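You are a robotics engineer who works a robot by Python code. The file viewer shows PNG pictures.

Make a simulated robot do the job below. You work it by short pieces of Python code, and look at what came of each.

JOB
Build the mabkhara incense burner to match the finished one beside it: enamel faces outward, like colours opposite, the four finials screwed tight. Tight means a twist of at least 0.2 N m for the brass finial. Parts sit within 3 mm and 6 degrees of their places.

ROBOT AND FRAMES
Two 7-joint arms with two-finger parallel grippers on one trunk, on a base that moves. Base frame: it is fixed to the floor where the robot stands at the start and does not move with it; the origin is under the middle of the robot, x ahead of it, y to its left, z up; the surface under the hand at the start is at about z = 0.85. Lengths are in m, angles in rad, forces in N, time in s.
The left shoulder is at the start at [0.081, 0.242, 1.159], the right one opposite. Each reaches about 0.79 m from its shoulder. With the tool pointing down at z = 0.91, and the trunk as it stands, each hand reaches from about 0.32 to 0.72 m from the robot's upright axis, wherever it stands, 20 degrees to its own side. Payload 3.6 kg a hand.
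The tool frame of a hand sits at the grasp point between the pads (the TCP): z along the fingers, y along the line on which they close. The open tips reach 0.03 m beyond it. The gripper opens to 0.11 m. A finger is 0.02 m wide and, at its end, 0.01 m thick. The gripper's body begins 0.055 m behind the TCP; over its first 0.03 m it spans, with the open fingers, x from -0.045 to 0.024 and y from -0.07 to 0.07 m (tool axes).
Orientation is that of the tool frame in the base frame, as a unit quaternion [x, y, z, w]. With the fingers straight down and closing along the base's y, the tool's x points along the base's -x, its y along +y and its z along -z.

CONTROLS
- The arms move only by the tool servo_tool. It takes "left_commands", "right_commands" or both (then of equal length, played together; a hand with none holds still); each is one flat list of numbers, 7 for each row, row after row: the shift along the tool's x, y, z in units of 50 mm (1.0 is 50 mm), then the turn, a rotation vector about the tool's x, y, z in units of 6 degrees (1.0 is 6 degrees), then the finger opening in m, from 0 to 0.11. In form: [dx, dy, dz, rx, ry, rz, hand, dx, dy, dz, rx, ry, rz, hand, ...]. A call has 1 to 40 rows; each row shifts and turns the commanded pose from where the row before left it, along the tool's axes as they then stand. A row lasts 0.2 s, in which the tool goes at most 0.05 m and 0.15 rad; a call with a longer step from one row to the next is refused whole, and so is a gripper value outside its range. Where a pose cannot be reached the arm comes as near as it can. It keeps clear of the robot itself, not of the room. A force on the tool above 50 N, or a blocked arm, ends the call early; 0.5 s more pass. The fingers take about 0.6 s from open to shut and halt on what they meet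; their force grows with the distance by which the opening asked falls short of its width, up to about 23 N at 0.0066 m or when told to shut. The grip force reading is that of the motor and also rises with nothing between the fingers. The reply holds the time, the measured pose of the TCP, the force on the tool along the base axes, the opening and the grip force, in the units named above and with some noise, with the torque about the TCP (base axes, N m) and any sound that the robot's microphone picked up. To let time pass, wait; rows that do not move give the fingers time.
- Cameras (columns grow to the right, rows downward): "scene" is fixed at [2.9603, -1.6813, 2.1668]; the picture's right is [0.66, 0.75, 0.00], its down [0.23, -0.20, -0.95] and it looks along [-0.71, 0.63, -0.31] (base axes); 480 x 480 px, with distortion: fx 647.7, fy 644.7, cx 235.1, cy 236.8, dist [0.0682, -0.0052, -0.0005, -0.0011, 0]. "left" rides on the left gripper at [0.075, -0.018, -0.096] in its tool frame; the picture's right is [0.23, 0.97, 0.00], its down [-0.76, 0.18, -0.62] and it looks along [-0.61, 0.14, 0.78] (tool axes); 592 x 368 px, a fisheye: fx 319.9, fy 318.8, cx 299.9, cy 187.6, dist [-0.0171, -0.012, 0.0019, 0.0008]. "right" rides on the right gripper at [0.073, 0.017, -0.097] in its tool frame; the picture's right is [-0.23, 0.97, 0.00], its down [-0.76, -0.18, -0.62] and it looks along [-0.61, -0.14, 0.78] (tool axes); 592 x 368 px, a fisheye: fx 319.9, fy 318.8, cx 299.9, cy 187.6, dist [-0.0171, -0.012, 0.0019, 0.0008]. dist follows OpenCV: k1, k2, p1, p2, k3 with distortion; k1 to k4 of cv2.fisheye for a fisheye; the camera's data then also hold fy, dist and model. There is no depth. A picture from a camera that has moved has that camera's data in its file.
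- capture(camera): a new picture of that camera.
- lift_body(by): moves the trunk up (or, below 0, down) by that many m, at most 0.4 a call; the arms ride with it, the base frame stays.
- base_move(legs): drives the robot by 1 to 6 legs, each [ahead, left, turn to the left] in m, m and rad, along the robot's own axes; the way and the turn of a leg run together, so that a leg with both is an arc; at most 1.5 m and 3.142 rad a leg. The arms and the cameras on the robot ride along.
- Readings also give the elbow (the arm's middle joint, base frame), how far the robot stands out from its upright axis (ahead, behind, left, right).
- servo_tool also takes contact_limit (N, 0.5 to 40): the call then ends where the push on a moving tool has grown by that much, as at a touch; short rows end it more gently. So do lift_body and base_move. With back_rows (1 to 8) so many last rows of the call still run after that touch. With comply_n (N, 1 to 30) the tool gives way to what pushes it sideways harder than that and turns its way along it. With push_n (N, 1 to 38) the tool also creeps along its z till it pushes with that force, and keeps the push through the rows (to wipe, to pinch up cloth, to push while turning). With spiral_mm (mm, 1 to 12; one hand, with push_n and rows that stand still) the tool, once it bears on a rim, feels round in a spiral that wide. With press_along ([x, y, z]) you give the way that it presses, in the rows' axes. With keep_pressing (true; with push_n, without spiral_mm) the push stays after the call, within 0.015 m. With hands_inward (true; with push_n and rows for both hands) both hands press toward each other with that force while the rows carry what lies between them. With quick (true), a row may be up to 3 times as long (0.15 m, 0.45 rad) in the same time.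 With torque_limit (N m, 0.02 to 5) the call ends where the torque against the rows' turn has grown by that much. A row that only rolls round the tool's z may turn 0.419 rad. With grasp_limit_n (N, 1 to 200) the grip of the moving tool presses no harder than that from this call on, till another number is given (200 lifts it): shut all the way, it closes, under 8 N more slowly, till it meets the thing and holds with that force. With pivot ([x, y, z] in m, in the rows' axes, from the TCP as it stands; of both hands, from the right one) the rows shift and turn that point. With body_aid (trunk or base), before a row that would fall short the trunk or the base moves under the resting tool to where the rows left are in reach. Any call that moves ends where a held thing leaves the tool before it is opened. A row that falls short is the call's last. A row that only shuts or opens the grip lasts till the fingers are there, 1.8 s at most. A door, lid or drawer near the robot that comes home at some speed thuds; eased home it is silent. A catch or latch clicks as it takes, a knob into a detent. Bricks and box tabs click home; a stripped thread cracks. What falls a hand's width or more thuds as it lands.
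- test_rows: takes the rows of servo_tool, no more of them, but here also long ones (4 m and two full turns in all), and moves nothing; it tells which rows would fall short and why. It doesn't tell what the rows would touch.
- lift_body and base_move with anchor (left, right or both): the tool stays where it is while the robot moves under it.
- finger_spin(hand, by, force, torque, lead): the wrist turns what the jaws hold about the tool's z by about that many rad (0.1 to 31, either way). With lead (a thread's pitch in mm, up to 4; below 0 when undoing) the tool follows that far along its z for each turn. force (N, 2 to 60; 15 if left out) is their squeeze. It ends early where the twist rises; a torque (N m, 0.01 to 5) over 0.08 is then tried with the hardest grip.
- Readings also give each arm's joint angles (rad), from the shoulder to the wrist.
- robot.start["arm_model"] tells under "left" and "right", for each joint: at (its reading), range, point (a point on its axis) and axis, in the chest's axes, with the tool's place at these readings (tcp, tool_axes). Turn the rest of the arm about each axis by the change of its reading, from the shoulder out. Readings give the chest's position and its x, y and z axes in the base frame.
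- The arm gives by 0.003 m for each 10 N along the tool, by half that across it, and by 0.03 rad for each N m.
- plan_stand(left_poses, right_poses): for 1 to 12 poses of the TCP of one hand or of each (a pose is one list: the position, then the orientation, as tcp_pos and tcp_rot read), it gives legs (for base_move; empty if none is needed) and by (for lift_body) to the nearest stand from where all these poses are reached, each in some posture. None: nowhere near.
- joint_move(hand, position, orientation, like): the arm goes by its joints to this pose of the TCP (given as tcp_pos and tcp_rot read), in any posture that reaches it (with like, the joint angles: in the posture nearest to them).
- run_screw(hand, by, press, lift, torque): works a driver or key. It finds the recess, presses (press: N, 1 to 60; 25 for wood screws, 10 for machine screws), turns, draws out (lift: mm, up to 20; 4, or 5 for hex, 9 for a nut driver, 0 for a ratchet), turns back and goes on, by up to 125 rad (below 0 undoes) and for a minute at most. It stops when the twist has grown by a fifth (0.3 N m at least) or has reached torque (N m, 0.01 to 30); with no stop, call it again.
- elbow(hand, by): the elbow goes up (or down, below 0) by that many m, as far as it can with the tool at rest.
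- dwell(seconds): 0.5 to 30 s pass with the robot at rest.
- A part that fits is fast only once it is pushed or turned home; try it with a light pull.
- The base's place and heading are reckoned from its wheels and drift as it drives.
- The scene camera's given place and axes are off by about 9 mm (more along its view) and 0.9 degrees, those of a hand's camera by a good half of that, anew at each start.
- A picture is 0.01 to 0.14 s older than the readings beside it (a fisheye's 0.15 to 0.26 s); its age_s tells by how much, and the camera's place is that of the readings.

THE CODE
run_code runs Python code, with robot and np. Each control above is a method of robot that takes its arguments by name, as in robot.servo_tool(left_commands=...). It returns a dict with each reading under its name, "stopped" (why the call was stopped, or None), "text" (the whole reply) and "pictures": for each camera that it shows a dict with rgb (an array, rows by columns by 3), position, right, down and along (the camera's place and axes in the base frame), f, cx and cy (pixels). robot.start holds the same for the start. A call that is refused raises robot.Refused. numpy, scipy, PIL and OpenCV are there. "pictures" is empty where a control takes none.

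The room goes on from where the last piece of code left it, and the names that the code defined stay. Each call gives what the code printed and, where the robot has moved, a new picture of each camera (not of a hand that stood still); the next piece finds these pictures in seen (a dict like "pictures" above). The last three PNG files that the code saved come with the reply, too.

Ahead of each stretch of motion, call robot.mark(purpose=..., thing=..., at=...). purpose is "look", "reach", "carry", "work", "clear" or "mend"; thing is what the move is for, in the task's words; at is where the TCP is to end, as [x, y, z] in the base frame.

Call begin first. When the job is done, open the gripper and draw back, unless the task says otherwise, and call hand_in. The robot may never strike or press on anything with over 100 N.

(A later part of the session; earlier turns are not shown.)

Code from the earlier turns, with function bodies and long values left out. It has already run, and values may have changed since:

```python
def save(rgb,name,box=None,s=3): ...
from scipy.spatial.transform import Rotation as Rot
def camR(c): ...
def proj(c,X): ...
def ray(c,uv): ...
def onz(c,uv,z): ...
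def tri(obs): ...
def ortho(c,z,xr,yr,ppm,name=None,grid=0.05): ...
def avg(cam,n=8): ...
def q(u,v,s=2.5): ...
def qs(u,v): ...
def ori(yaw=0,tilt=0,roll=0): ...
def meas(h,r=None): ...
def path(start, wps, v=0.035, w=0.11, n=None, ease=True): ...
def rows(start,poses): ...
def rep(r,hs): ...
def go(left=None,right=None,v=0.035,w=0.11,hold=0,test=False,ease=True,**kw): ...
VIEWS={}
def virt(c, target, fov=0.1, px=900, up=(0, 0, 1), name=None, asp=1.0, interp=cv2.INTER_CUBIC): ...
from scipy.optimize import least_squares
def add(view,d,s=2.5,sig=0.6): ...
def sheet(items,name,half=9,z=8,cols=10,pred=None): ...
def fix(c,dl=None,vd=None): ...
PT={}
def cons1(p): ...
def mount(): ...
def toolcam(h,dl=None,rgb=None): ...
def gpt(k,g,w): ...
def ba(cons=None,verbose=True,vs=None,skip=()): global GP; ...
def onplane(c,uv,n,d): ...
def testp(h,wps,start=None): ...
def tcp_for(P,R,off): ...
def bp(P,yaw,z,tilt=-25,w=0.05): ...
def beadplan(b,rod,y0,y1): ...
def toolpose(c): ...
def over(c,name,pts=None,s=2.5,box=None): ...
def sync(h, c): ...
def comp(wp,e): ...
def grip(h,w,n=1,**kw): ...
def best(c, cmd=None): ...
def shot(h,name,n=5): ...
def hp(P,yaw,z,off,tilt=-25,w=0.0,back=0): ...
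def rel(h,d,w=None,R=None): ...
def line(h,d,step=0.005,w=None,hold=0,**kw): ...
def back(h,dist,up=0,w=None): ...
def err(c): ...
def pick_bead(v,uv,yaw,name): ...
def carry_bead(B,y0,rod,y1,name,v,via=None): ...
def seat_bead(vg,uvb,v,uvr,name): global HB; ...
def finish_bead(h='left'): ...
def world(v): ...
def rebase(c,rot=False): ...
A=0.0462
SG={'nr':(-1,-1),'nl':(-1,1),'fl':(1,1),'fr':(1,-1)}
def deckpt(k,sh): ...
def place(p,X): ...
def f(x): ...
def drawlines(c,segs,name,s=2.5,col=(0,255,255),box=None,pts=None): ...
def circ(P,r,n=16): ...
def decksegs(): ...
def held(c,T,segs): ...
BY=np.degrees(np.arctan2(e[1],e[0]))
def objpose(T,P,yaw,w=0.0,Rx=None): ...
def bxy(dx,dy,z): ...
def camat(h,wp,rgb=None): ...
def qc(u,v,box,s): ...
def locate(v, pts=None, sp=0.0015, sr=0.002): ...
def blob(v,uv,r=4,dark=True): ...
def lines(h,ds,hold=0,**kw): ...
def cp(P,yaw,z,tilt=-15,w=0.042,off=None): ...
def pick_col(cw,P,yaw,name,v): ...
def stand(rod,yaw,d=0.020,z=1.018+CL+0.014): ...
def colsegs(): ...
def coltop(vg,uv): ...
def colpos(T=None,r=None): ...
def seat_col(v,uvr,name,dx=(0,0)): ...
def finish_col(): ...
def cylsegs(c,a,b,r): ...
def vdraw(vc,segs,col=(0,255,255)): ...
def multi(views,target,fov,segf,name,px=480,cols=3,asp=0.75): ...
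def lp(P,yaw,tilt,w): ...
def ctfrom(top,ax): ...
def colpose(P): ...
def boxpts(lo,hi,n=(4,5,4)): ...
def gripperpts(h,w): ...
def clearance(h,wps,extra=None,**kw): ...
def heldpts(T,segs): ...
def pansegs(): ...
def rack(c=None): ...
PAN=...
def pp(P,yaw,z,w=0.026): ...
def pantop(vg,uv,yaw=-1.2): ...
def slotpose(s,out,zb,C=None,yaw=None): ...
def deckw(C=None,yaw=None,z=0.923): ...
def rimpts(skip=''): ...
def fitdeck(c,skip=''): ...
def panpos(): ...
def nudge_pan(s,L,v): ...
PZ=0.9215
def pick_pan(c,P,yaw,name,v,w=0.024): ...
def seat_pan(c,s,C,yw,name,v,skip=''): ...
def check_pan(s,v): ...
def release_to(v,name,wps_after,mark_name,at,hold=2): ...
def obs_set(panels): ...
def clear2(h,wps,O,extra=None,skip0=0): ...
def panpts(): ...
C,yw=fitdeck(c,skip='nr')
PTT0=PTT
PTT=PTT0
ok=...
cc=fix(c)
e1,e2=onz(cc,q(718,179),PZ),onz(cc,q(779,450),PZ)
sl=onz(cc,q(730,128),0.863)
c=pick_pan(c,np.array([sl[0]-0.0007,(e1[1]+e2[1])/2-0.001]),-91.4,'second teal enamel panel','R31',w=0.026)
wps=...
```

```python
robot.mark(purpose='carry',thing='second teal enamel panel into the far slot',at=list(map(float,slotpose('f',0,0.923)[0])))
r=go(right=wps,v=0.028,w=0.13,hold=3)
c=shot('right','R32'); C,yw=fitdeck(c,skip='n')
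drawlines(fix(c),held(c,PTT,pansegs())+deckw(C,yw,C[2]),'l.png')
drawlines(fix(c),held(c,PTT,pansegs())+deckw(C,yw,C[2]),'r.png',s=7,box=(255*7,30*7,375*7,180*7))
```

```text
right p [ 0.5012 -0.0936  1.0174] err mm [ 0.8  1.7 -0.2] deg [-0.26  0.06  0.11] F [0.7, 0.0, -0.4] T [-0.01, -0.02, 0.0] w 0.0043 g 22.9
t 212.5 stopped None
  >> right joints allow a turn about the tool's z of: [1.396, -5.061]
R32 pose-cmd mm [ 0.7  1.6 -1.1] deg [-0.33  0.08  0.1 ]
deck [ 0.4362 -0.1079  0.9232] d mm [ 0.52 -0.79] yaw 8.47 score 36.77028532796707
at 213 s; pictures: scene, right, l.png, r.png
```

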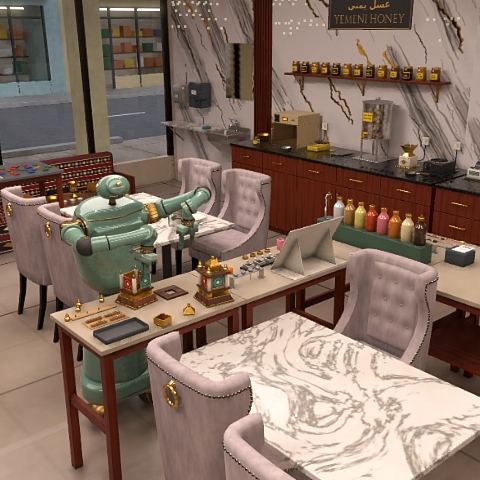

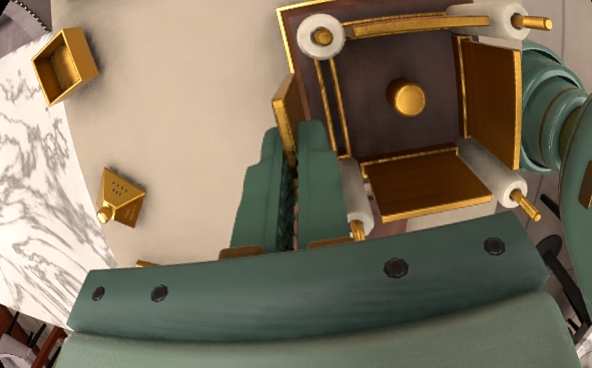

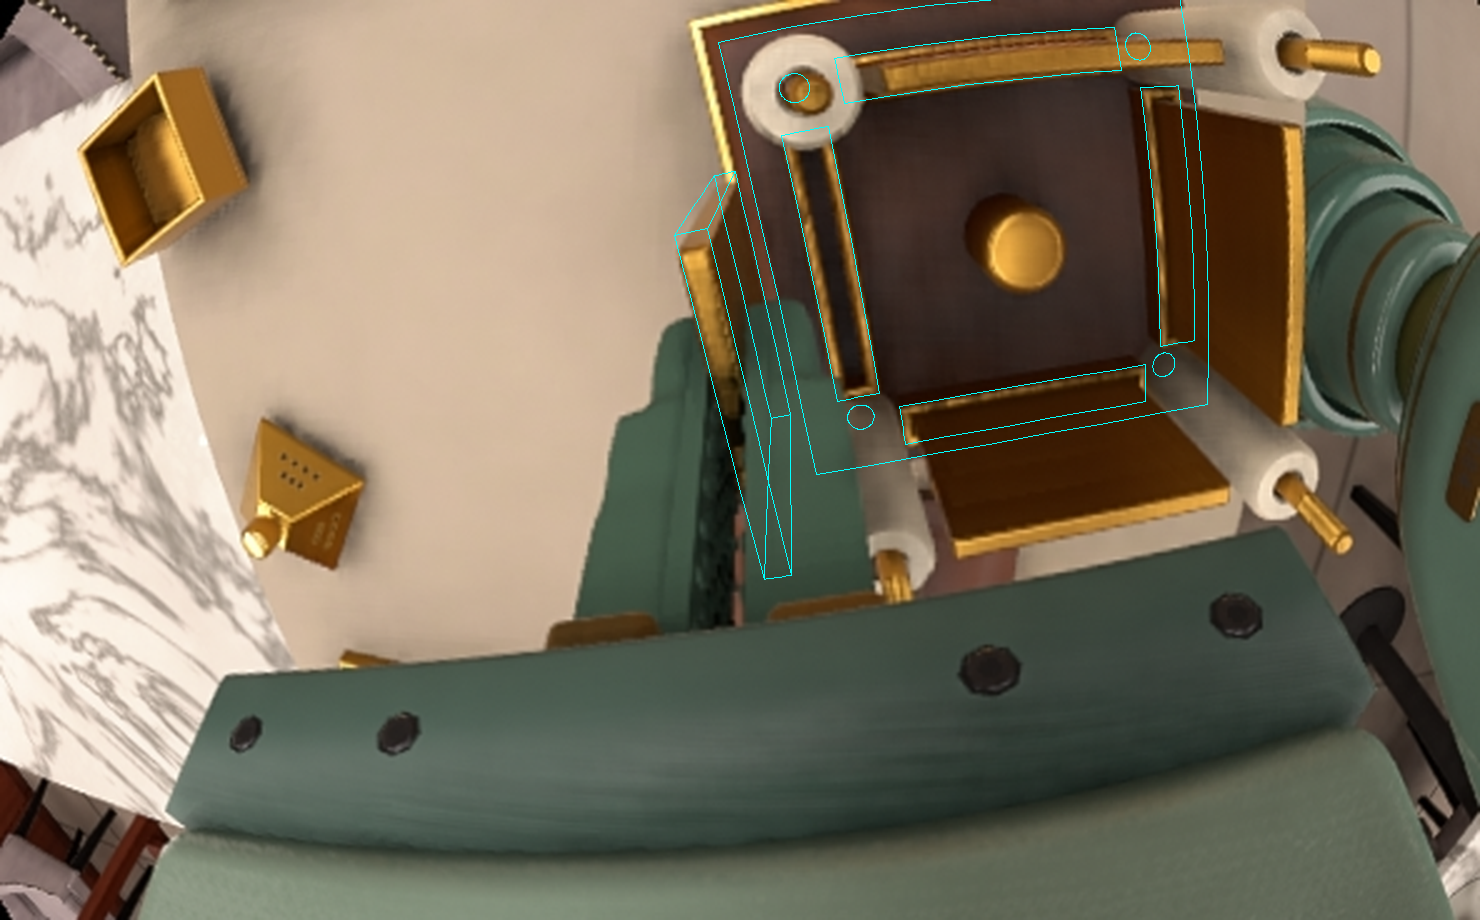

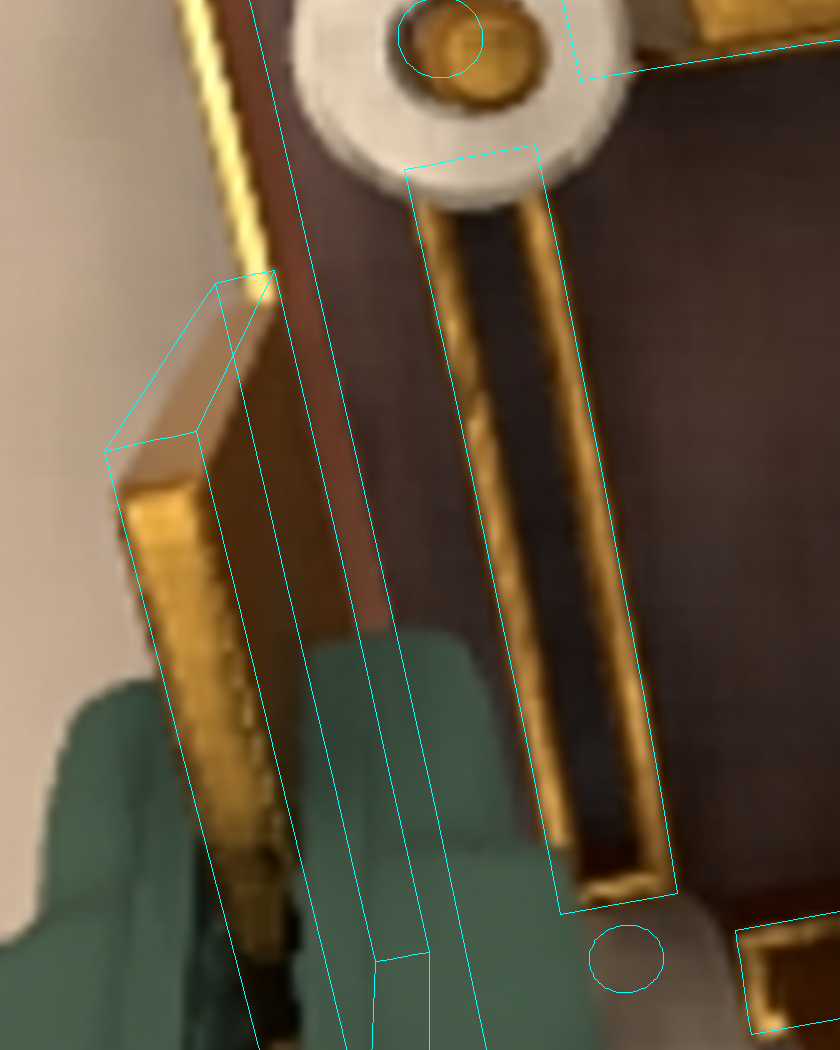

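```python
PTT=(PTT0[0]+PTT0[1].apply([0,-0.00245,0.0003]),PTT0[1])
drawlines(fix(c),held(c,PTT,pansegs())+deckw(C,yw,C[2]),'l.png',s=7,box=(255*7,30*7,375*7,180*7))
L=seat_pan(c,'f',C,yw,'second teal enamel panel into the far slot','R33',skip='')
```

```text
right p [ 0.4802 -0.1005  1.0138] err mm [-1.3  0.6  0.3] deg [ 0.2   0.42 -0.12] F [-0.8, 0.0, -1.3] T [0.02, 0.0, 0.01] w 0.0043 g 22.9
t 213.6 stopped None
  >> right joints allow a turn about the tool's z of: [1.396, -5.061]
right p [ 0.4793 -0.1013  0.9977] err mm [-2.2 -0.2  3.2] deg [ 0.01 -0.17 -0.16] F [0.4, 0.3, -1.0] T [0.0, -0.01, 0.03] w 0.0043 g 23.1
t 215.8 stopped stopped in row 8 (right hand): the force on the tool changed by as much as was asked; the commanded pose now lies on the row's line, as far along as the tool got
  >> right joints allow a turn about the tool's z of: [1.222, -5.061] | stopped in row 8 (right hand): the force on the tool changed by as much as was asked; the commanded pose now lies on the row's line, as far along as the tool got
R33 pose-cmd mm [ 1.2  0.5 -0.5] deg [-0.12 -0.15 -0.14]
deck [ 0.4357 -0.1075  0.9229] d mm [ 0.03 -0.39] yaw 8.24 score 24.190994566831314
panel bottom in slot mm [0.3 0.  0.1]
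at 216 s; pictures: scene, right, l.png, r.png
```

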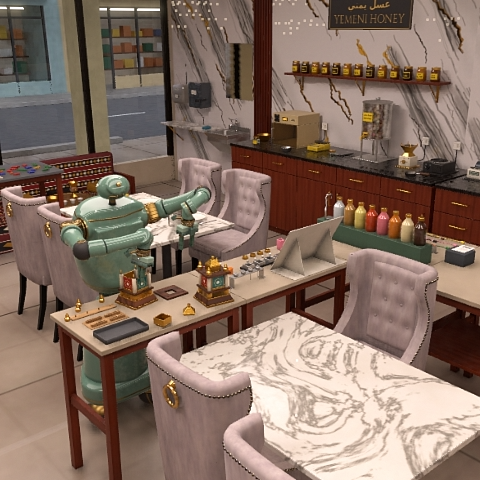

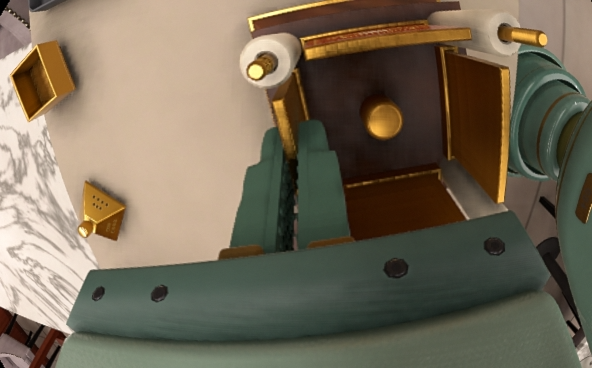

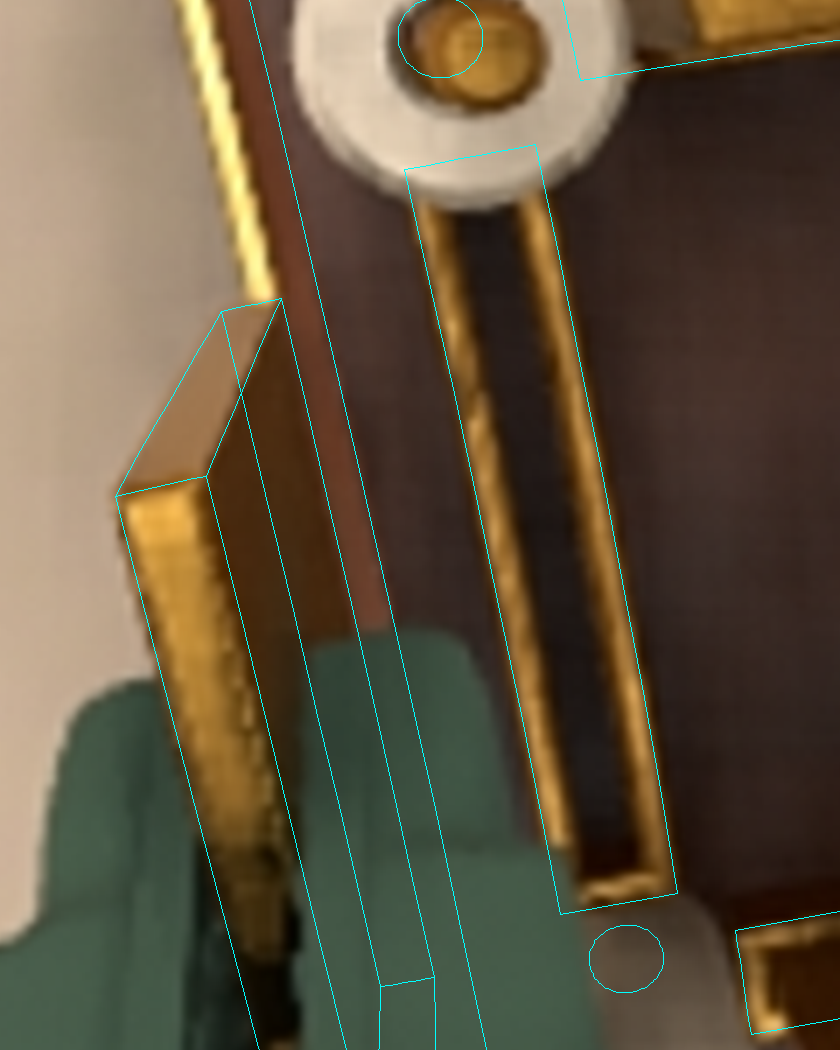

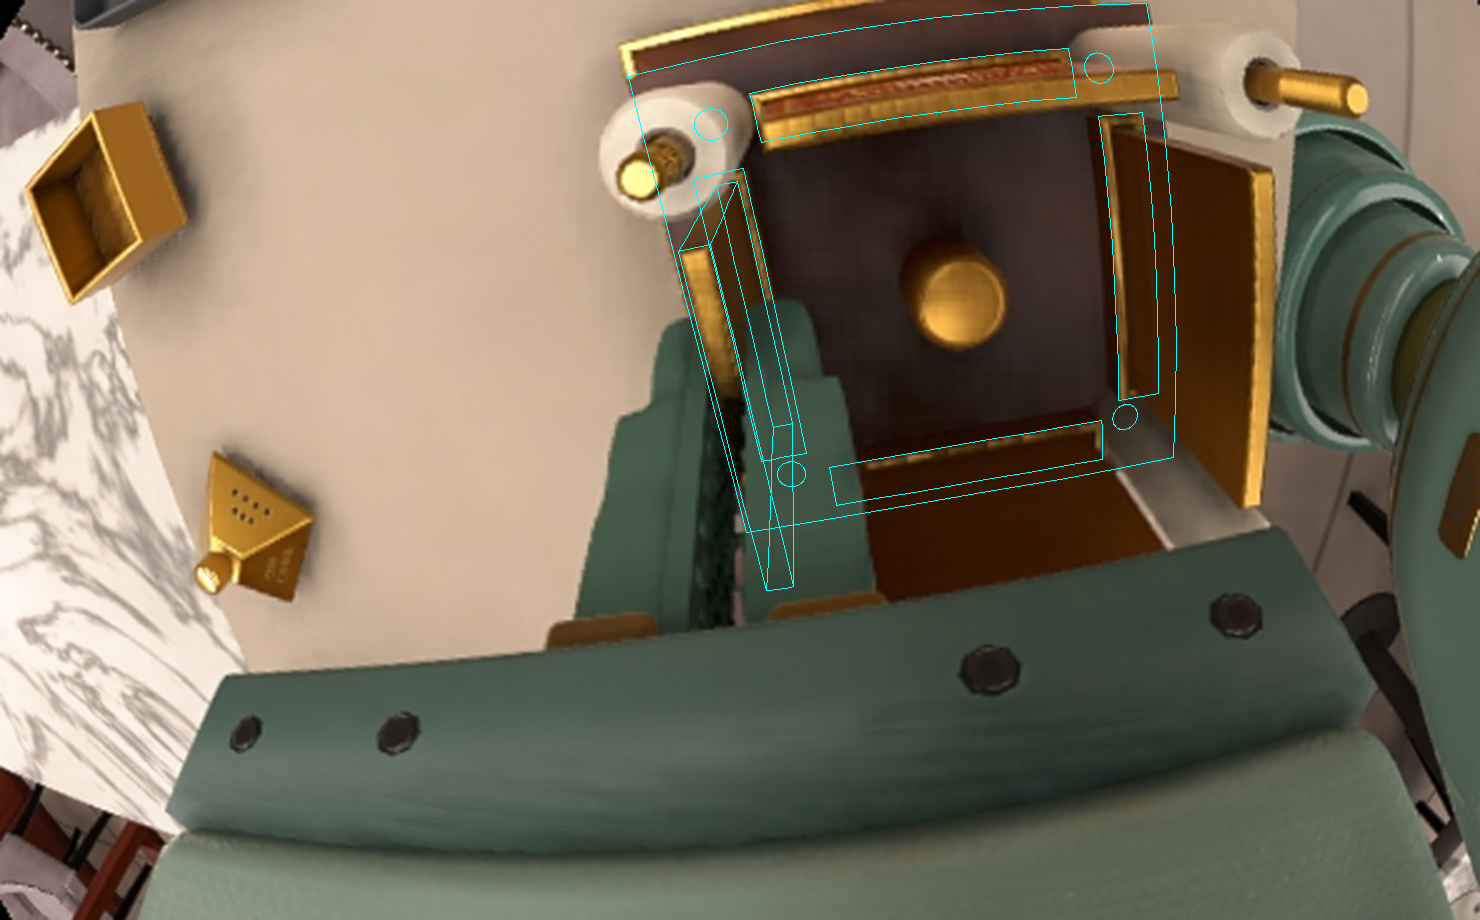

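```python
FO={'f1':[('R16',(194,310)),('R26',(117,359)),('R30',(41,101)),('R24',(172,78)),('R25',(109,93))],
'f2':[('R16',(271,597)),('R22',(171,375)),('R26',(200,612)),('R30',(87,394))],
'f3':[('R16',(406,649)),('R22',(299,424)),('R26',(314,661)),('R30',(191,439)),('R13',(55,179)),('R12',(320,6))],
'f4':[('R30',(417,618)),('R9',(1152,322)),('R24',(71,268)),('R13',(72,549)),('R12',(211,347))]}
FIN={}
for k,o in FO.items():
    FIN[k],e=tri([(world(v),q(*u)) for v,u in o]); print(k,FIN[k],e)
TO={'R29':{'h_nr':(488,290),'h_nl':(273,316),'h_fl':(234,81),'h_fr':(457,20),'c_nl':(251,361),'c_fl':(196,49),'i_fl':(285,125),'i_nl':(306,254),'i_nr':(421,235),'i_fr':(405,98),'b_nr':(551,326)},
'L8':{'h_nr':(265,80),'h_fr':(45,205),'h_nl':(333,403),'i_fr':(99,244),'i_fl':(131,397),'i_nl':(250,350),'i_nr':(214,183),'c_fr':(11,178)},
'R5':{'h_nl':(326,39),'h_nr':(481,207),'h_fr':(683,16),'c_nl':(276,47),'c_nr':(484,278),'c_fr':(764,20),'i_nr':(487,117),'i_nl':(401,29)}}
def toppt(k,sh):
    t,a=k.split('_'); r={'h':A,'c':sh[0],'b':sh[0],'i':sh[1]}[t]; return np.array([SG[a][0]*r,SG[a][1]*r,-sh[2] if t=='b' else 0])
def f(x): return np.concatenate([(proj(fix(VIEWS[v]),place(x[3+4*i:7+4*i],np.array([toppt(k,x[:3]) for k in TO[v]])))-np.array([q(*u) for u in TO[v].values()])).ravel() for i,v in enumerate(TO)])
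s=least_squares(f,np.r_[0.064,0.025,0.01,np.tile([0.469,0.075,0.859,-0.02],3)],x_scale=0.001)
TSH=s.x[:3]; print(TSH,'\n',s.x[3:].reshape(-1,4),np.degrees(s.x[6::4]),np.round(s.fun,1))
vc=virt(world('R13'),FIN['f4']-[0,0,0.022],0.07,700,name='l.png')
virt(world('R14'),(0.66,0.15,0.98),0.2,900,name='r.png')
```

```text
f1 [ 0.3824 -0.2569  0.9666] [array([-3.4, 50.8]), array([-12.7,  50.2]), array([-32. ,   8.1]), array([66.7, 14.4]), array([48.1, 18. ])]
f2 [ 0.297  -0.3452  0.8905] [array([ 1.1, -0.3]), array([-4.6, -1. ]), array([ 1.6, -0.1]), array([1.2, 1. ])]
f3 [ 0.3457 -0.3759  0.8906] [array([ 0.4, -0.5]), array([-3.9, -1.3]), array([1.5, 0.4]), array([1.6, 0.5]), array([-1.7,  0.7]), array([0.3, 0.2])]
f4 [ 0.4039 -0.4603  0.8909] [array([0.4, 0. ]), array([ 1.3, -1.7]), array([0.9, 0.7]), array([-2.2, -0.3]), array([-2.2, -0.4])]
[0.0637 0.0243 0.0098] 
 [[ 0.4697  0.0759  0.8583 -0.0242]
 [ 0.4689  0.0753  0.8572 -0.0201]
 [ 0.4694  0.0755  0.8579 -0.0234]] [-1.3886 -1.1526 -1.3383] [ 0.2  0.2  0.2 -0.1 -0.1 -0.1 -0.   0.6 -0.   0.3 -0.   0.   0.4 -0.3  0.2 -0.4 -0.   0.2 -0.9 -0.5  0.1  0.1  0.3  0.5  0.4  0.2  0.5  0.3 -0.5
 -0.1 -0.2  0.  -0.5 -0.6 -0.1 -0.3 -0.1  0.1  0.6 -0.2  0.8 -0.   0.6  0.1 -0.3  0.2 -0.4 -0.2 -0.4 -0.1 -0.8  0.3 -0.3 -0.1]
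at 216 s; pictures: l.png, r.png
```

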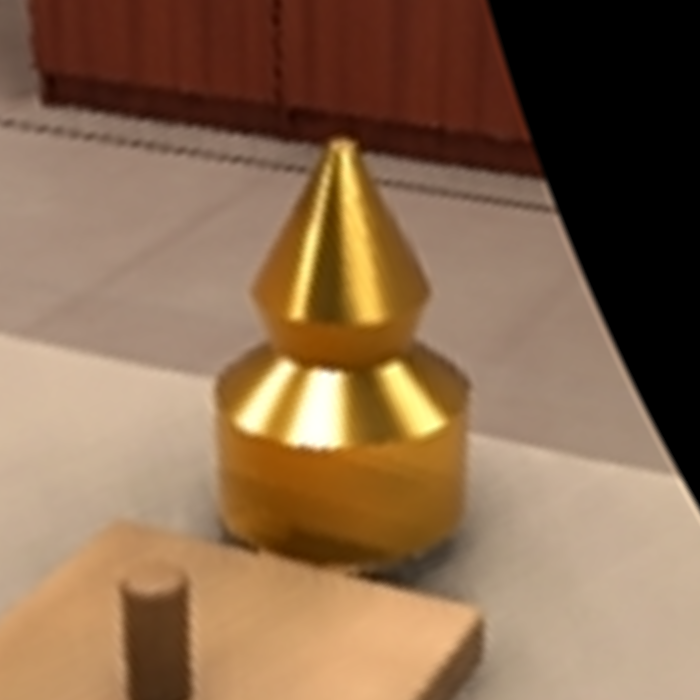

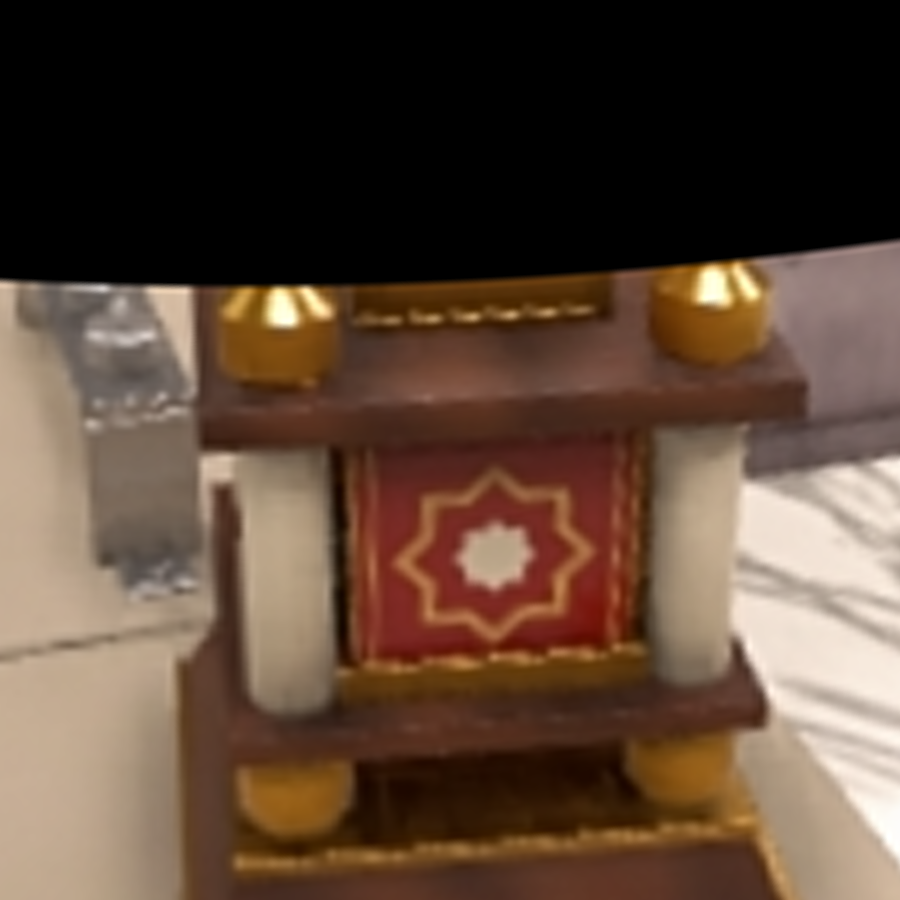

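```python
FIN['f1'],e=tri([(world(v),q(*u)) for v,u in FO['f1'][:3]]+[(world('R0'),q(672,198))]); print(FIN['f1'],e)
TC=np.array([0.4694,0.0756,0.8585]); TY=-1.3
def topsegs():
    return [[toppt('c_'+k,TSH) for k in ('nr','nl','fl','fr','nr')],[toppt('i_'+k,TSH) for k in ('nr','nl','fl','fr','nr')]]+[circ(toppt('h_'+k,TSH),0.0038) for k in SG]
Rg=ori(TY,-6); Pg=TC+Rot.from_euler('z',TY,degrees=True).apply([0,0.044,-0.005])-Rg.apply([0,0,0.0265]); print(Pg)
TP=(Rg.inv().apply(TC-Pg),Rg.inv()*Rot.from_euler('z',TY,degrees=True))
for dx,dy in ((-0.025,0.035),(-0.03,0.03),(-0.03,0.04)):
    cc=camat('left',objpose(TP,bxy(dx,dy,1.040),BY)); print(dx,dy,{k:np.round(proj(cc,PT['rt_'+k])*2.5) for k in SG})
print('plate',{k:np.round(proj(toolcam('left'),TP[0]+TP[1].apply(toppt(k,TSH)))*2.5) for k in ['h_nr','h_nl','h_fl','h_fr','c_nr','c_fr','i_nr','i_fr','i_nl']})
rebase(VIEWS['L23'],True); rebase(VIEWS['R33'],True)
LA=[([0.462,0.15,1.04],ori(2,-7),0.058),(Pg+[0,0,0.06],Rg,0.056)]
def fp(P,yaw,z,w=0.044,tilt=0): return (np.array([P[0],P[1],z]),ori(yaw,tilt),w)
RA=[rel('right',[0,0,0.062],w=0.022),fp([0.45,-0.22],-200,1.075,0.035,-8),fp([0.37,-0.33],-125,1.04,0.044,-4),fp(FIN['f2'],-75,0.975)]
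testp('left',LA+[(Pg,Rg,0.056),(Pg+[0,0,0.17],Rg,0.056),objpose(TP,bxy(-0.025,0.035,1.04),BY),objpose(TP,bxy(0,0,1.0),BY)])
r=go(left=LA,right=RA,test=True)
```

```text
[ 0.3274 -0.2361  0.892 ] [array([-0.6, -0.2]), array([ 0.7, -1. ]), array([-0.5,  0.2]), array([-0.8,  0.2])]
[0.4732 0.1195 0.8799]
-0.025 0.035 {'nr': array([157., 110.]), 'nl': array([578., 137.]), 'fl': array([531., 552.]), 'fr': array([189., 484.])}
-0.03 0.03 {'nr': array([173., 133.]), 'nl': array([602., 169.]), 'fl': array([551., 572.]), 'fr': array([207., 504.])}
-0.03 0.04 {'nr': array([140., 133.]), 'nl': array([546., 160.]), 'fl': array([509., 565.]), 'fr': array([178., 497.])}
plate {'h_nr': array([239., -12.]), 'h_nl': array([825.,  44.]), 'h_fl': array([700., 555.]), 'h_fr': array([249., 473.]), 'c_nr': array([ 175., -102.]), 'c_fr': array([197., 525.]), 'i_nr': array([340., 121.]), 'i_fr': array([336., 392.]), 'i_nl': array([643., 156.])}
8 left hand would fall short: row 6, 7, 8 (row 6: the arm would meet the other arm; short by 0.012 m and 0.017 rad; the last pose is in reach with the trunk moved by -0.1 m; with body_aid the robot looks for a place from which the rows are in reach)
33 right hand would fall short: row 33 (row 33: joint 4 at its end (1 is at the shoulder); short by 0.004 m and 0.017 rad; the last pose is in reach with the trunk moved by 0.05 m; with body_aid the robot looks for a place from which the rows are in reach)
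at 216 s; pictures: scene
```

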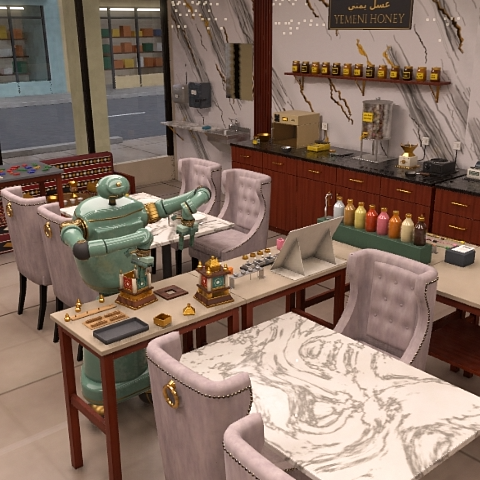

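```python
RA=[rel('right',[0,0,0.062],w=0.022),fp([0.46,-0.22],-195,1.075,0.035,-8),fp([0.39,-0.35],-105,1.035,0.044,-4),fp(FIN['f3'],-35,0.96)]
clear2('right',RA,obs_set('nrlf'),skip0=12)
r=go(left=LA,right=RA,w=0.13,test=True)
if 'short' not in r['text']:
    robot.mark(purpose='clear',thing='second teal enamel panel',at=list(map(float,RA[0][0])))
    r=grip('right',0.022)
    robot.mark(purpose='reach',thing='wooden top plate (left hand) and first brass finial (right hand)',at=list(map(float,Pg)))
    r=go(left=LA,right=RA,w=0.13,hold=2)
    c=shot('right','R34'); over(c,'r.png',FIN)
    c=shot('left','L24'); drawlines(fix(c),[Rot.from_euler('z',TY,degrees=True).apply(np.array(s))+TC for s in topsegs()],'l.png')
```

```text
{'rod_fr': (23, 0.18)}
34 every row is in reach
right p [ 0.479  -0.1012  0.9976] err mm [-1.5 -0.4  0.4] deg [ 0.04  0.05 -0.1 ] F [0.3, 0.0, -0.5] T [0.02, -0.01, 0.01] w 0.0215 g 0.0
t 216.4 stopped None
  >> right joints allow a turn about the tool's z of: [1.222, -5.061]
left p [0.4732 0.1186 0.9395] err mm [ 0.  -0.9 -0.4] deg [-0.07  0.07 -0.07] F [-1.0, 0.1, -0.5] T [0.02, 0.03, 0.02] w 0.0571 g 0.1
right p [ 0.3463 -0.3746  0.9606] err mm [0.6 1.3 0.6] deg [0.39 0.48 0.34] F [0.2, -0.5, 0.0] T [0.01, 0.01, 0.01] w 0.0433 g 0.0
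t 223.7 stopped None
  >> left joints allow a turn about the tool's z of: [0.524, -5.934] | right joints allow a turn about the tool's z of: [5.236, -0.524]
R34 pose-cmd mm [ 0.8  1.  -0.8] deg [0.39 0.5  0.26]
L24 pose-cmd mm [ 0.3 -0.5 -0. ] deg [-0.04  0.05 -0.02]
at 224 s; pictures: scene, right, left, r.png, l.png
```

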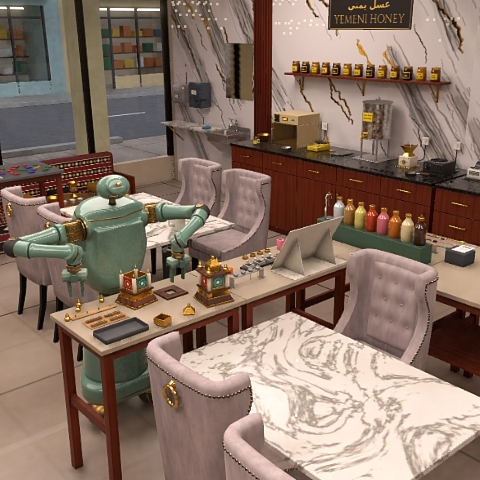

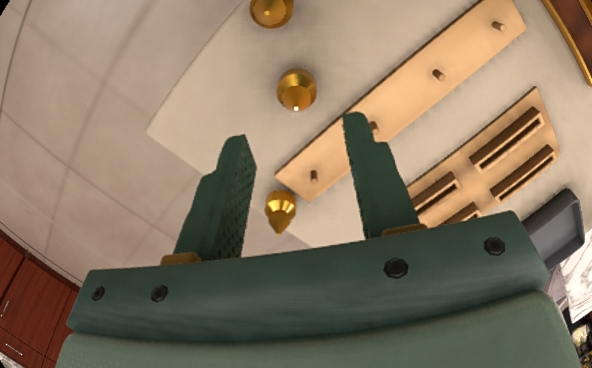

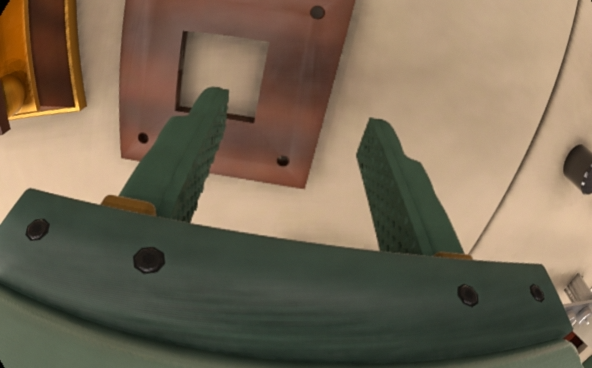

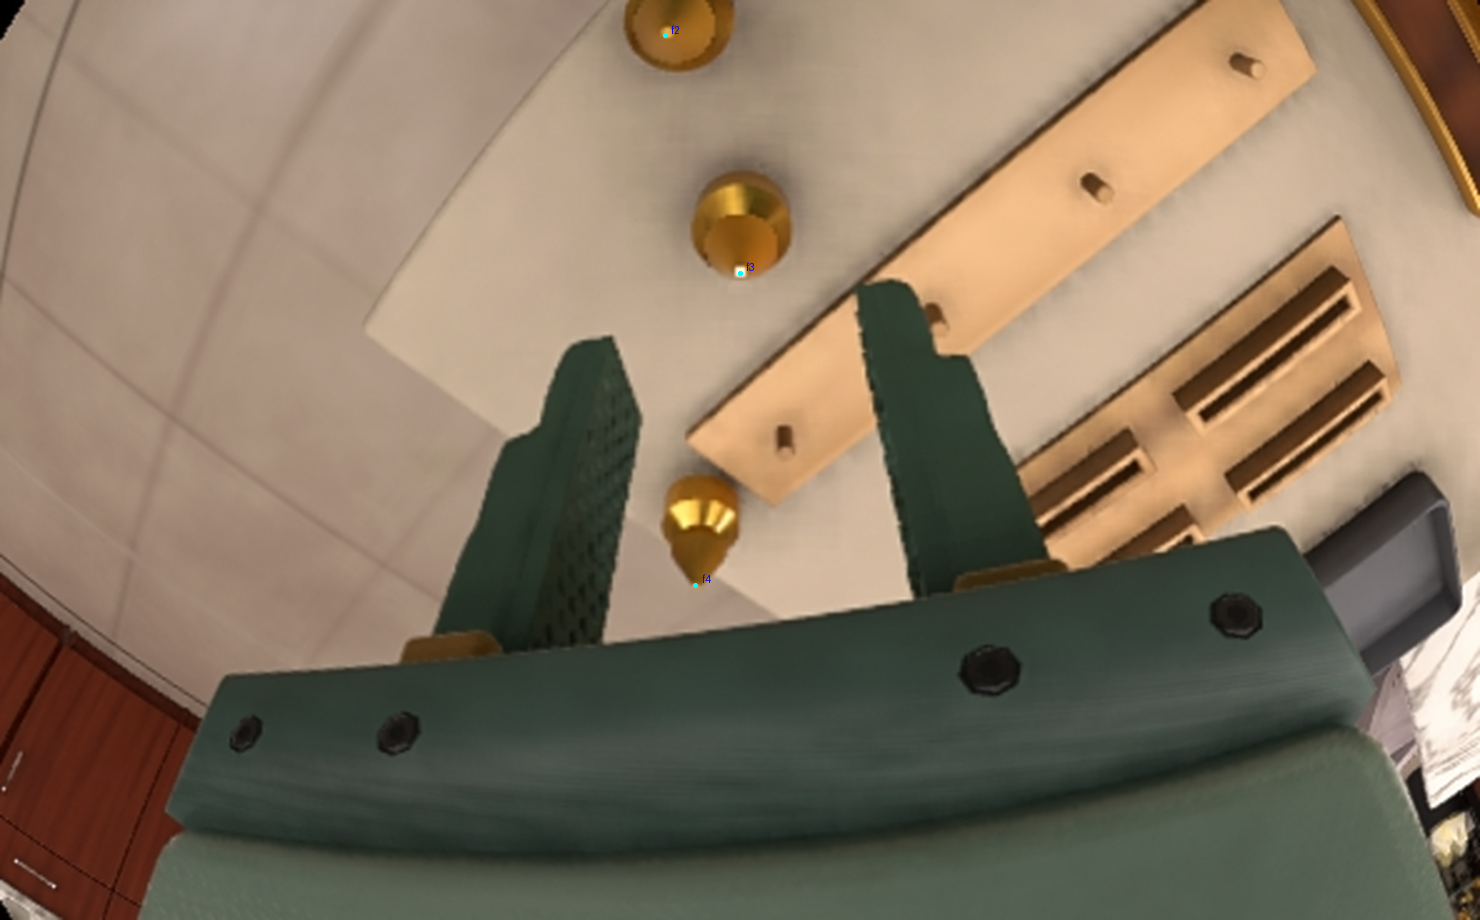

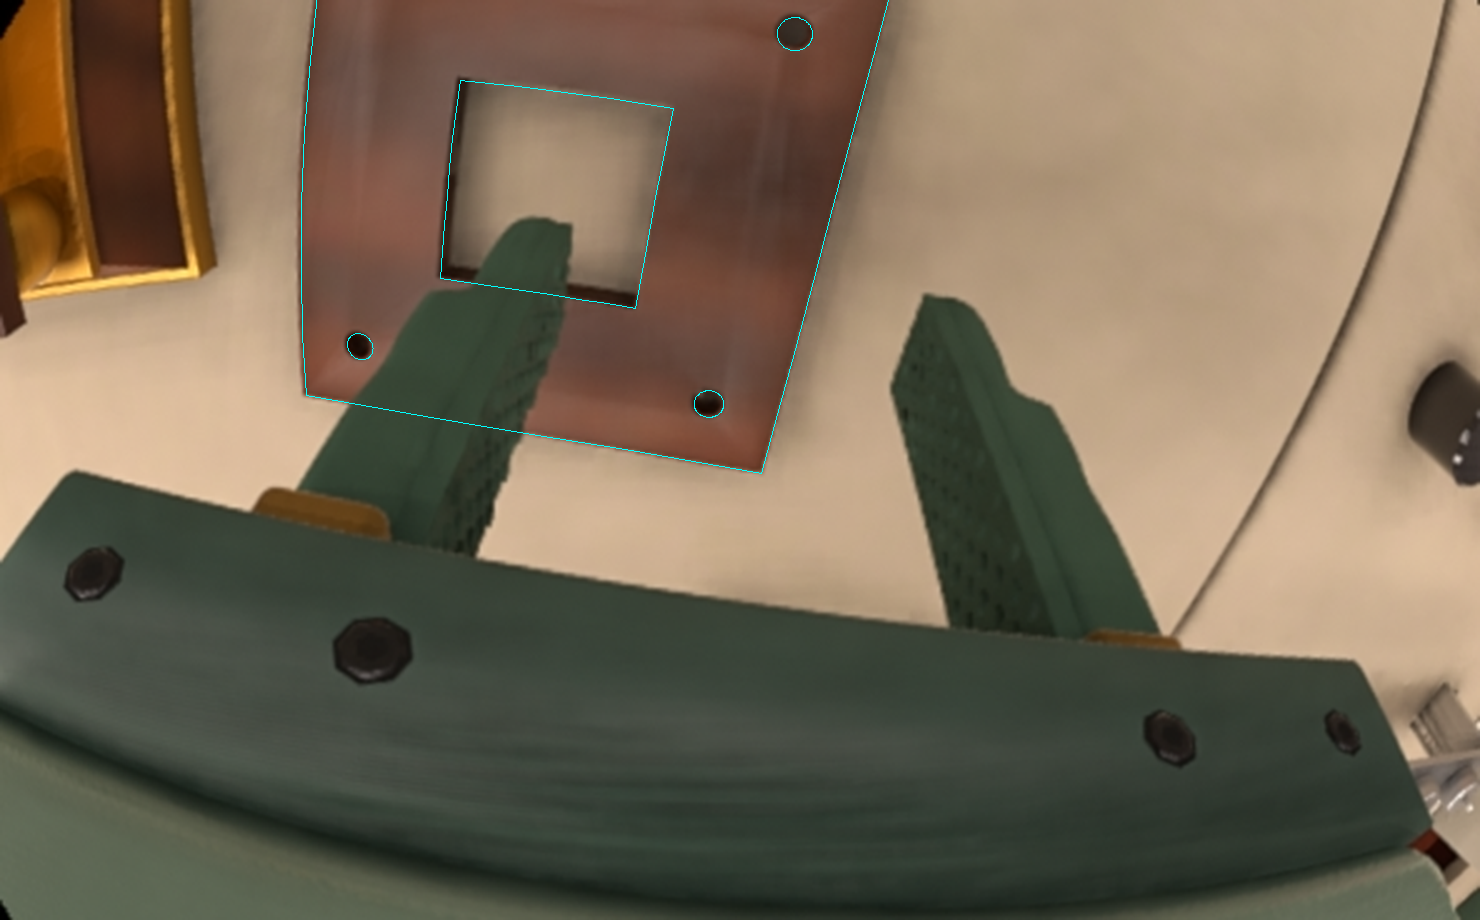

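```python
rebase(VIEWS['L24'],True)
r=go(left=[(Pg+[0,0,0.006],Rg,0.054)],v=0.025)
r=line('left',[0,0,-0.006],step=0.003,contact_limit=2)
r=grip('left',0.0,n=4)
c=shot('left','L25'); drawlines(fix(c),held(c,TP,topsegs()),'l.png')
```

```text
left p [0.4726 0.1204 0.8875] err mm [-0.6  0.9  1.6] deg [-0.06  0.2   0.04] F [-0.3, 0.7, 0.7] T [0.02, -0.04, -0.02] w 0.0537 g 0.2
t 224.9 stopped None
  >> left joints allow a turn about the tool's z of: [0.524, -5.934]
left p [0.472  0.1199 0.8809] err mm [-1.2  0.4  1. ] deg [-0.06  0.2   0.04] F [1.0, -0.3, 0.5] T [0.0, 0.0, 0.05] w 0.0537 g 0.0
t 225.6 stopped None
  >> left joints allow a turn about the tool's z of: [0.524, -5.934]
left p [0.4719 0.1196 0.881 ] err mm [-1.3  0.1  1.1] deg [-0.06  0.2   0.04] F [0.9, -1.1, 1.7] T [0.07, -0.05, -0.03] w 0.0388 g 22.8
t 226.8 stopped None
  >> left joints allow a turn about the tool's z of: [0.524, -5.934]
L25 pose-cmd mm [-1.2  0.2  0.4] deg [-0.04  0.21  0.02]
at 227 s; pictures: scene, left, l.png
```

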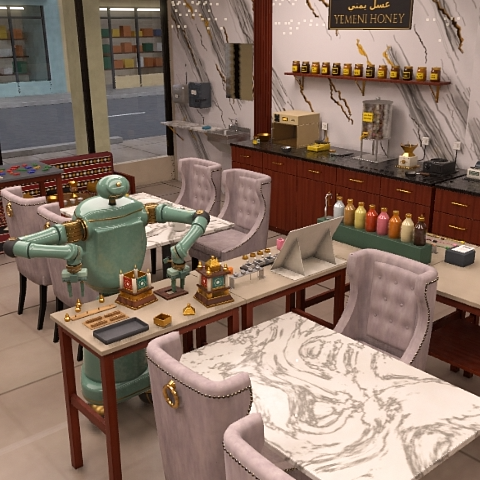

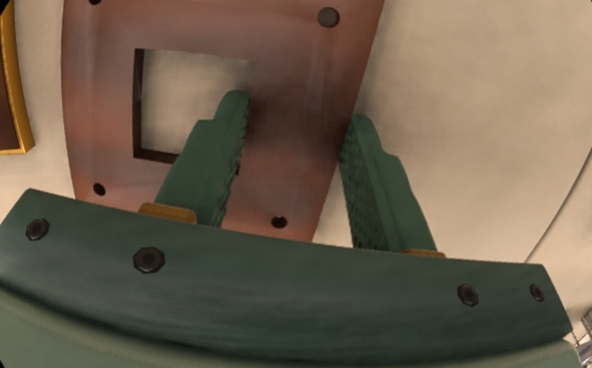

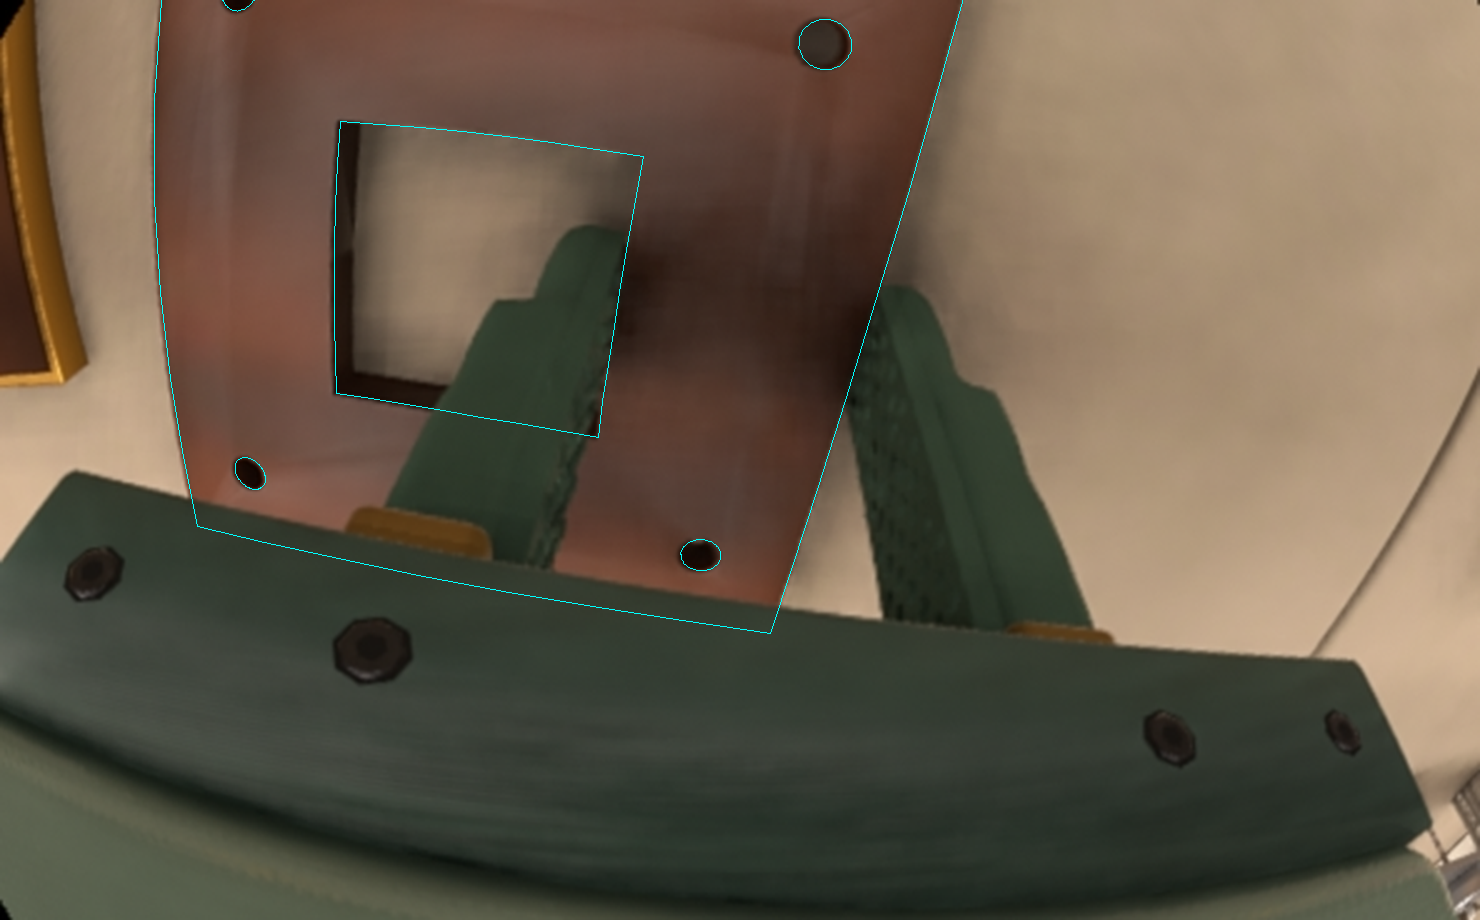

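```python
rebase(VIEWS['L25'],True)
def toppts(): return TP[0]+TP[1].apply(boxpts([-.0637,-.0637,-0.01],[.0637,.0637,0],(26,26,2)))
wps=[rel('left',[0,0,0.04]),objpose(TP,[0.45,0.062,1.015],2),objpose(TP,[0.425,0.005,1.048],6),objpose(TP,bxy(-0.028,0.032,1.042),BY)]
clear2('left',wps,obs_set('nrlf'),toppts())
r=go(left=wps,test=True)
if 'short' not in r['text']:
    robot.mark(purpose='carry',thing='wooden top plate onto the four rods',at=list(map(float,objpose(TP,bxy(0,0,1.005),BY)[0])))
    r=go(left=wps,v=0.022,hold=3)
    c=shot('left','L26'); drawlines(fix(c),held(c,TP,topsegs())+[circ(PT['rt_'+k],0.0028) for k in SG],'l.png',pts={k:PT[k] for k in PT if k[:2] in('rk','st')})
```

```text
{'rod_nr': (17, 0.99), 'rod_nl': (14, 0.99), 'rod_fl': (15, 0.99), 'rod_fr': (19, 0.99)}
11 every row is in reach
left p [ 0.4004 -0.0358  1.064 ] err mm [ 0.6 -0.4  0.6] deg [ 0.11 -0.36 -0.04] F [0.5, 0.3, -0.7] T [0.02, -0.04, 0.02] w 0.0388 g 23.1
t 231.0 stopped None
  >> left joints allow a turn about the tool's z of: [0.873, -5.585]
L26 pose-cmd mm [-0.3 -0.1  0.7] deg [ 0.13 -0.4  -0.1 ]
at 231 s; pictures: scene, left, l.png
```

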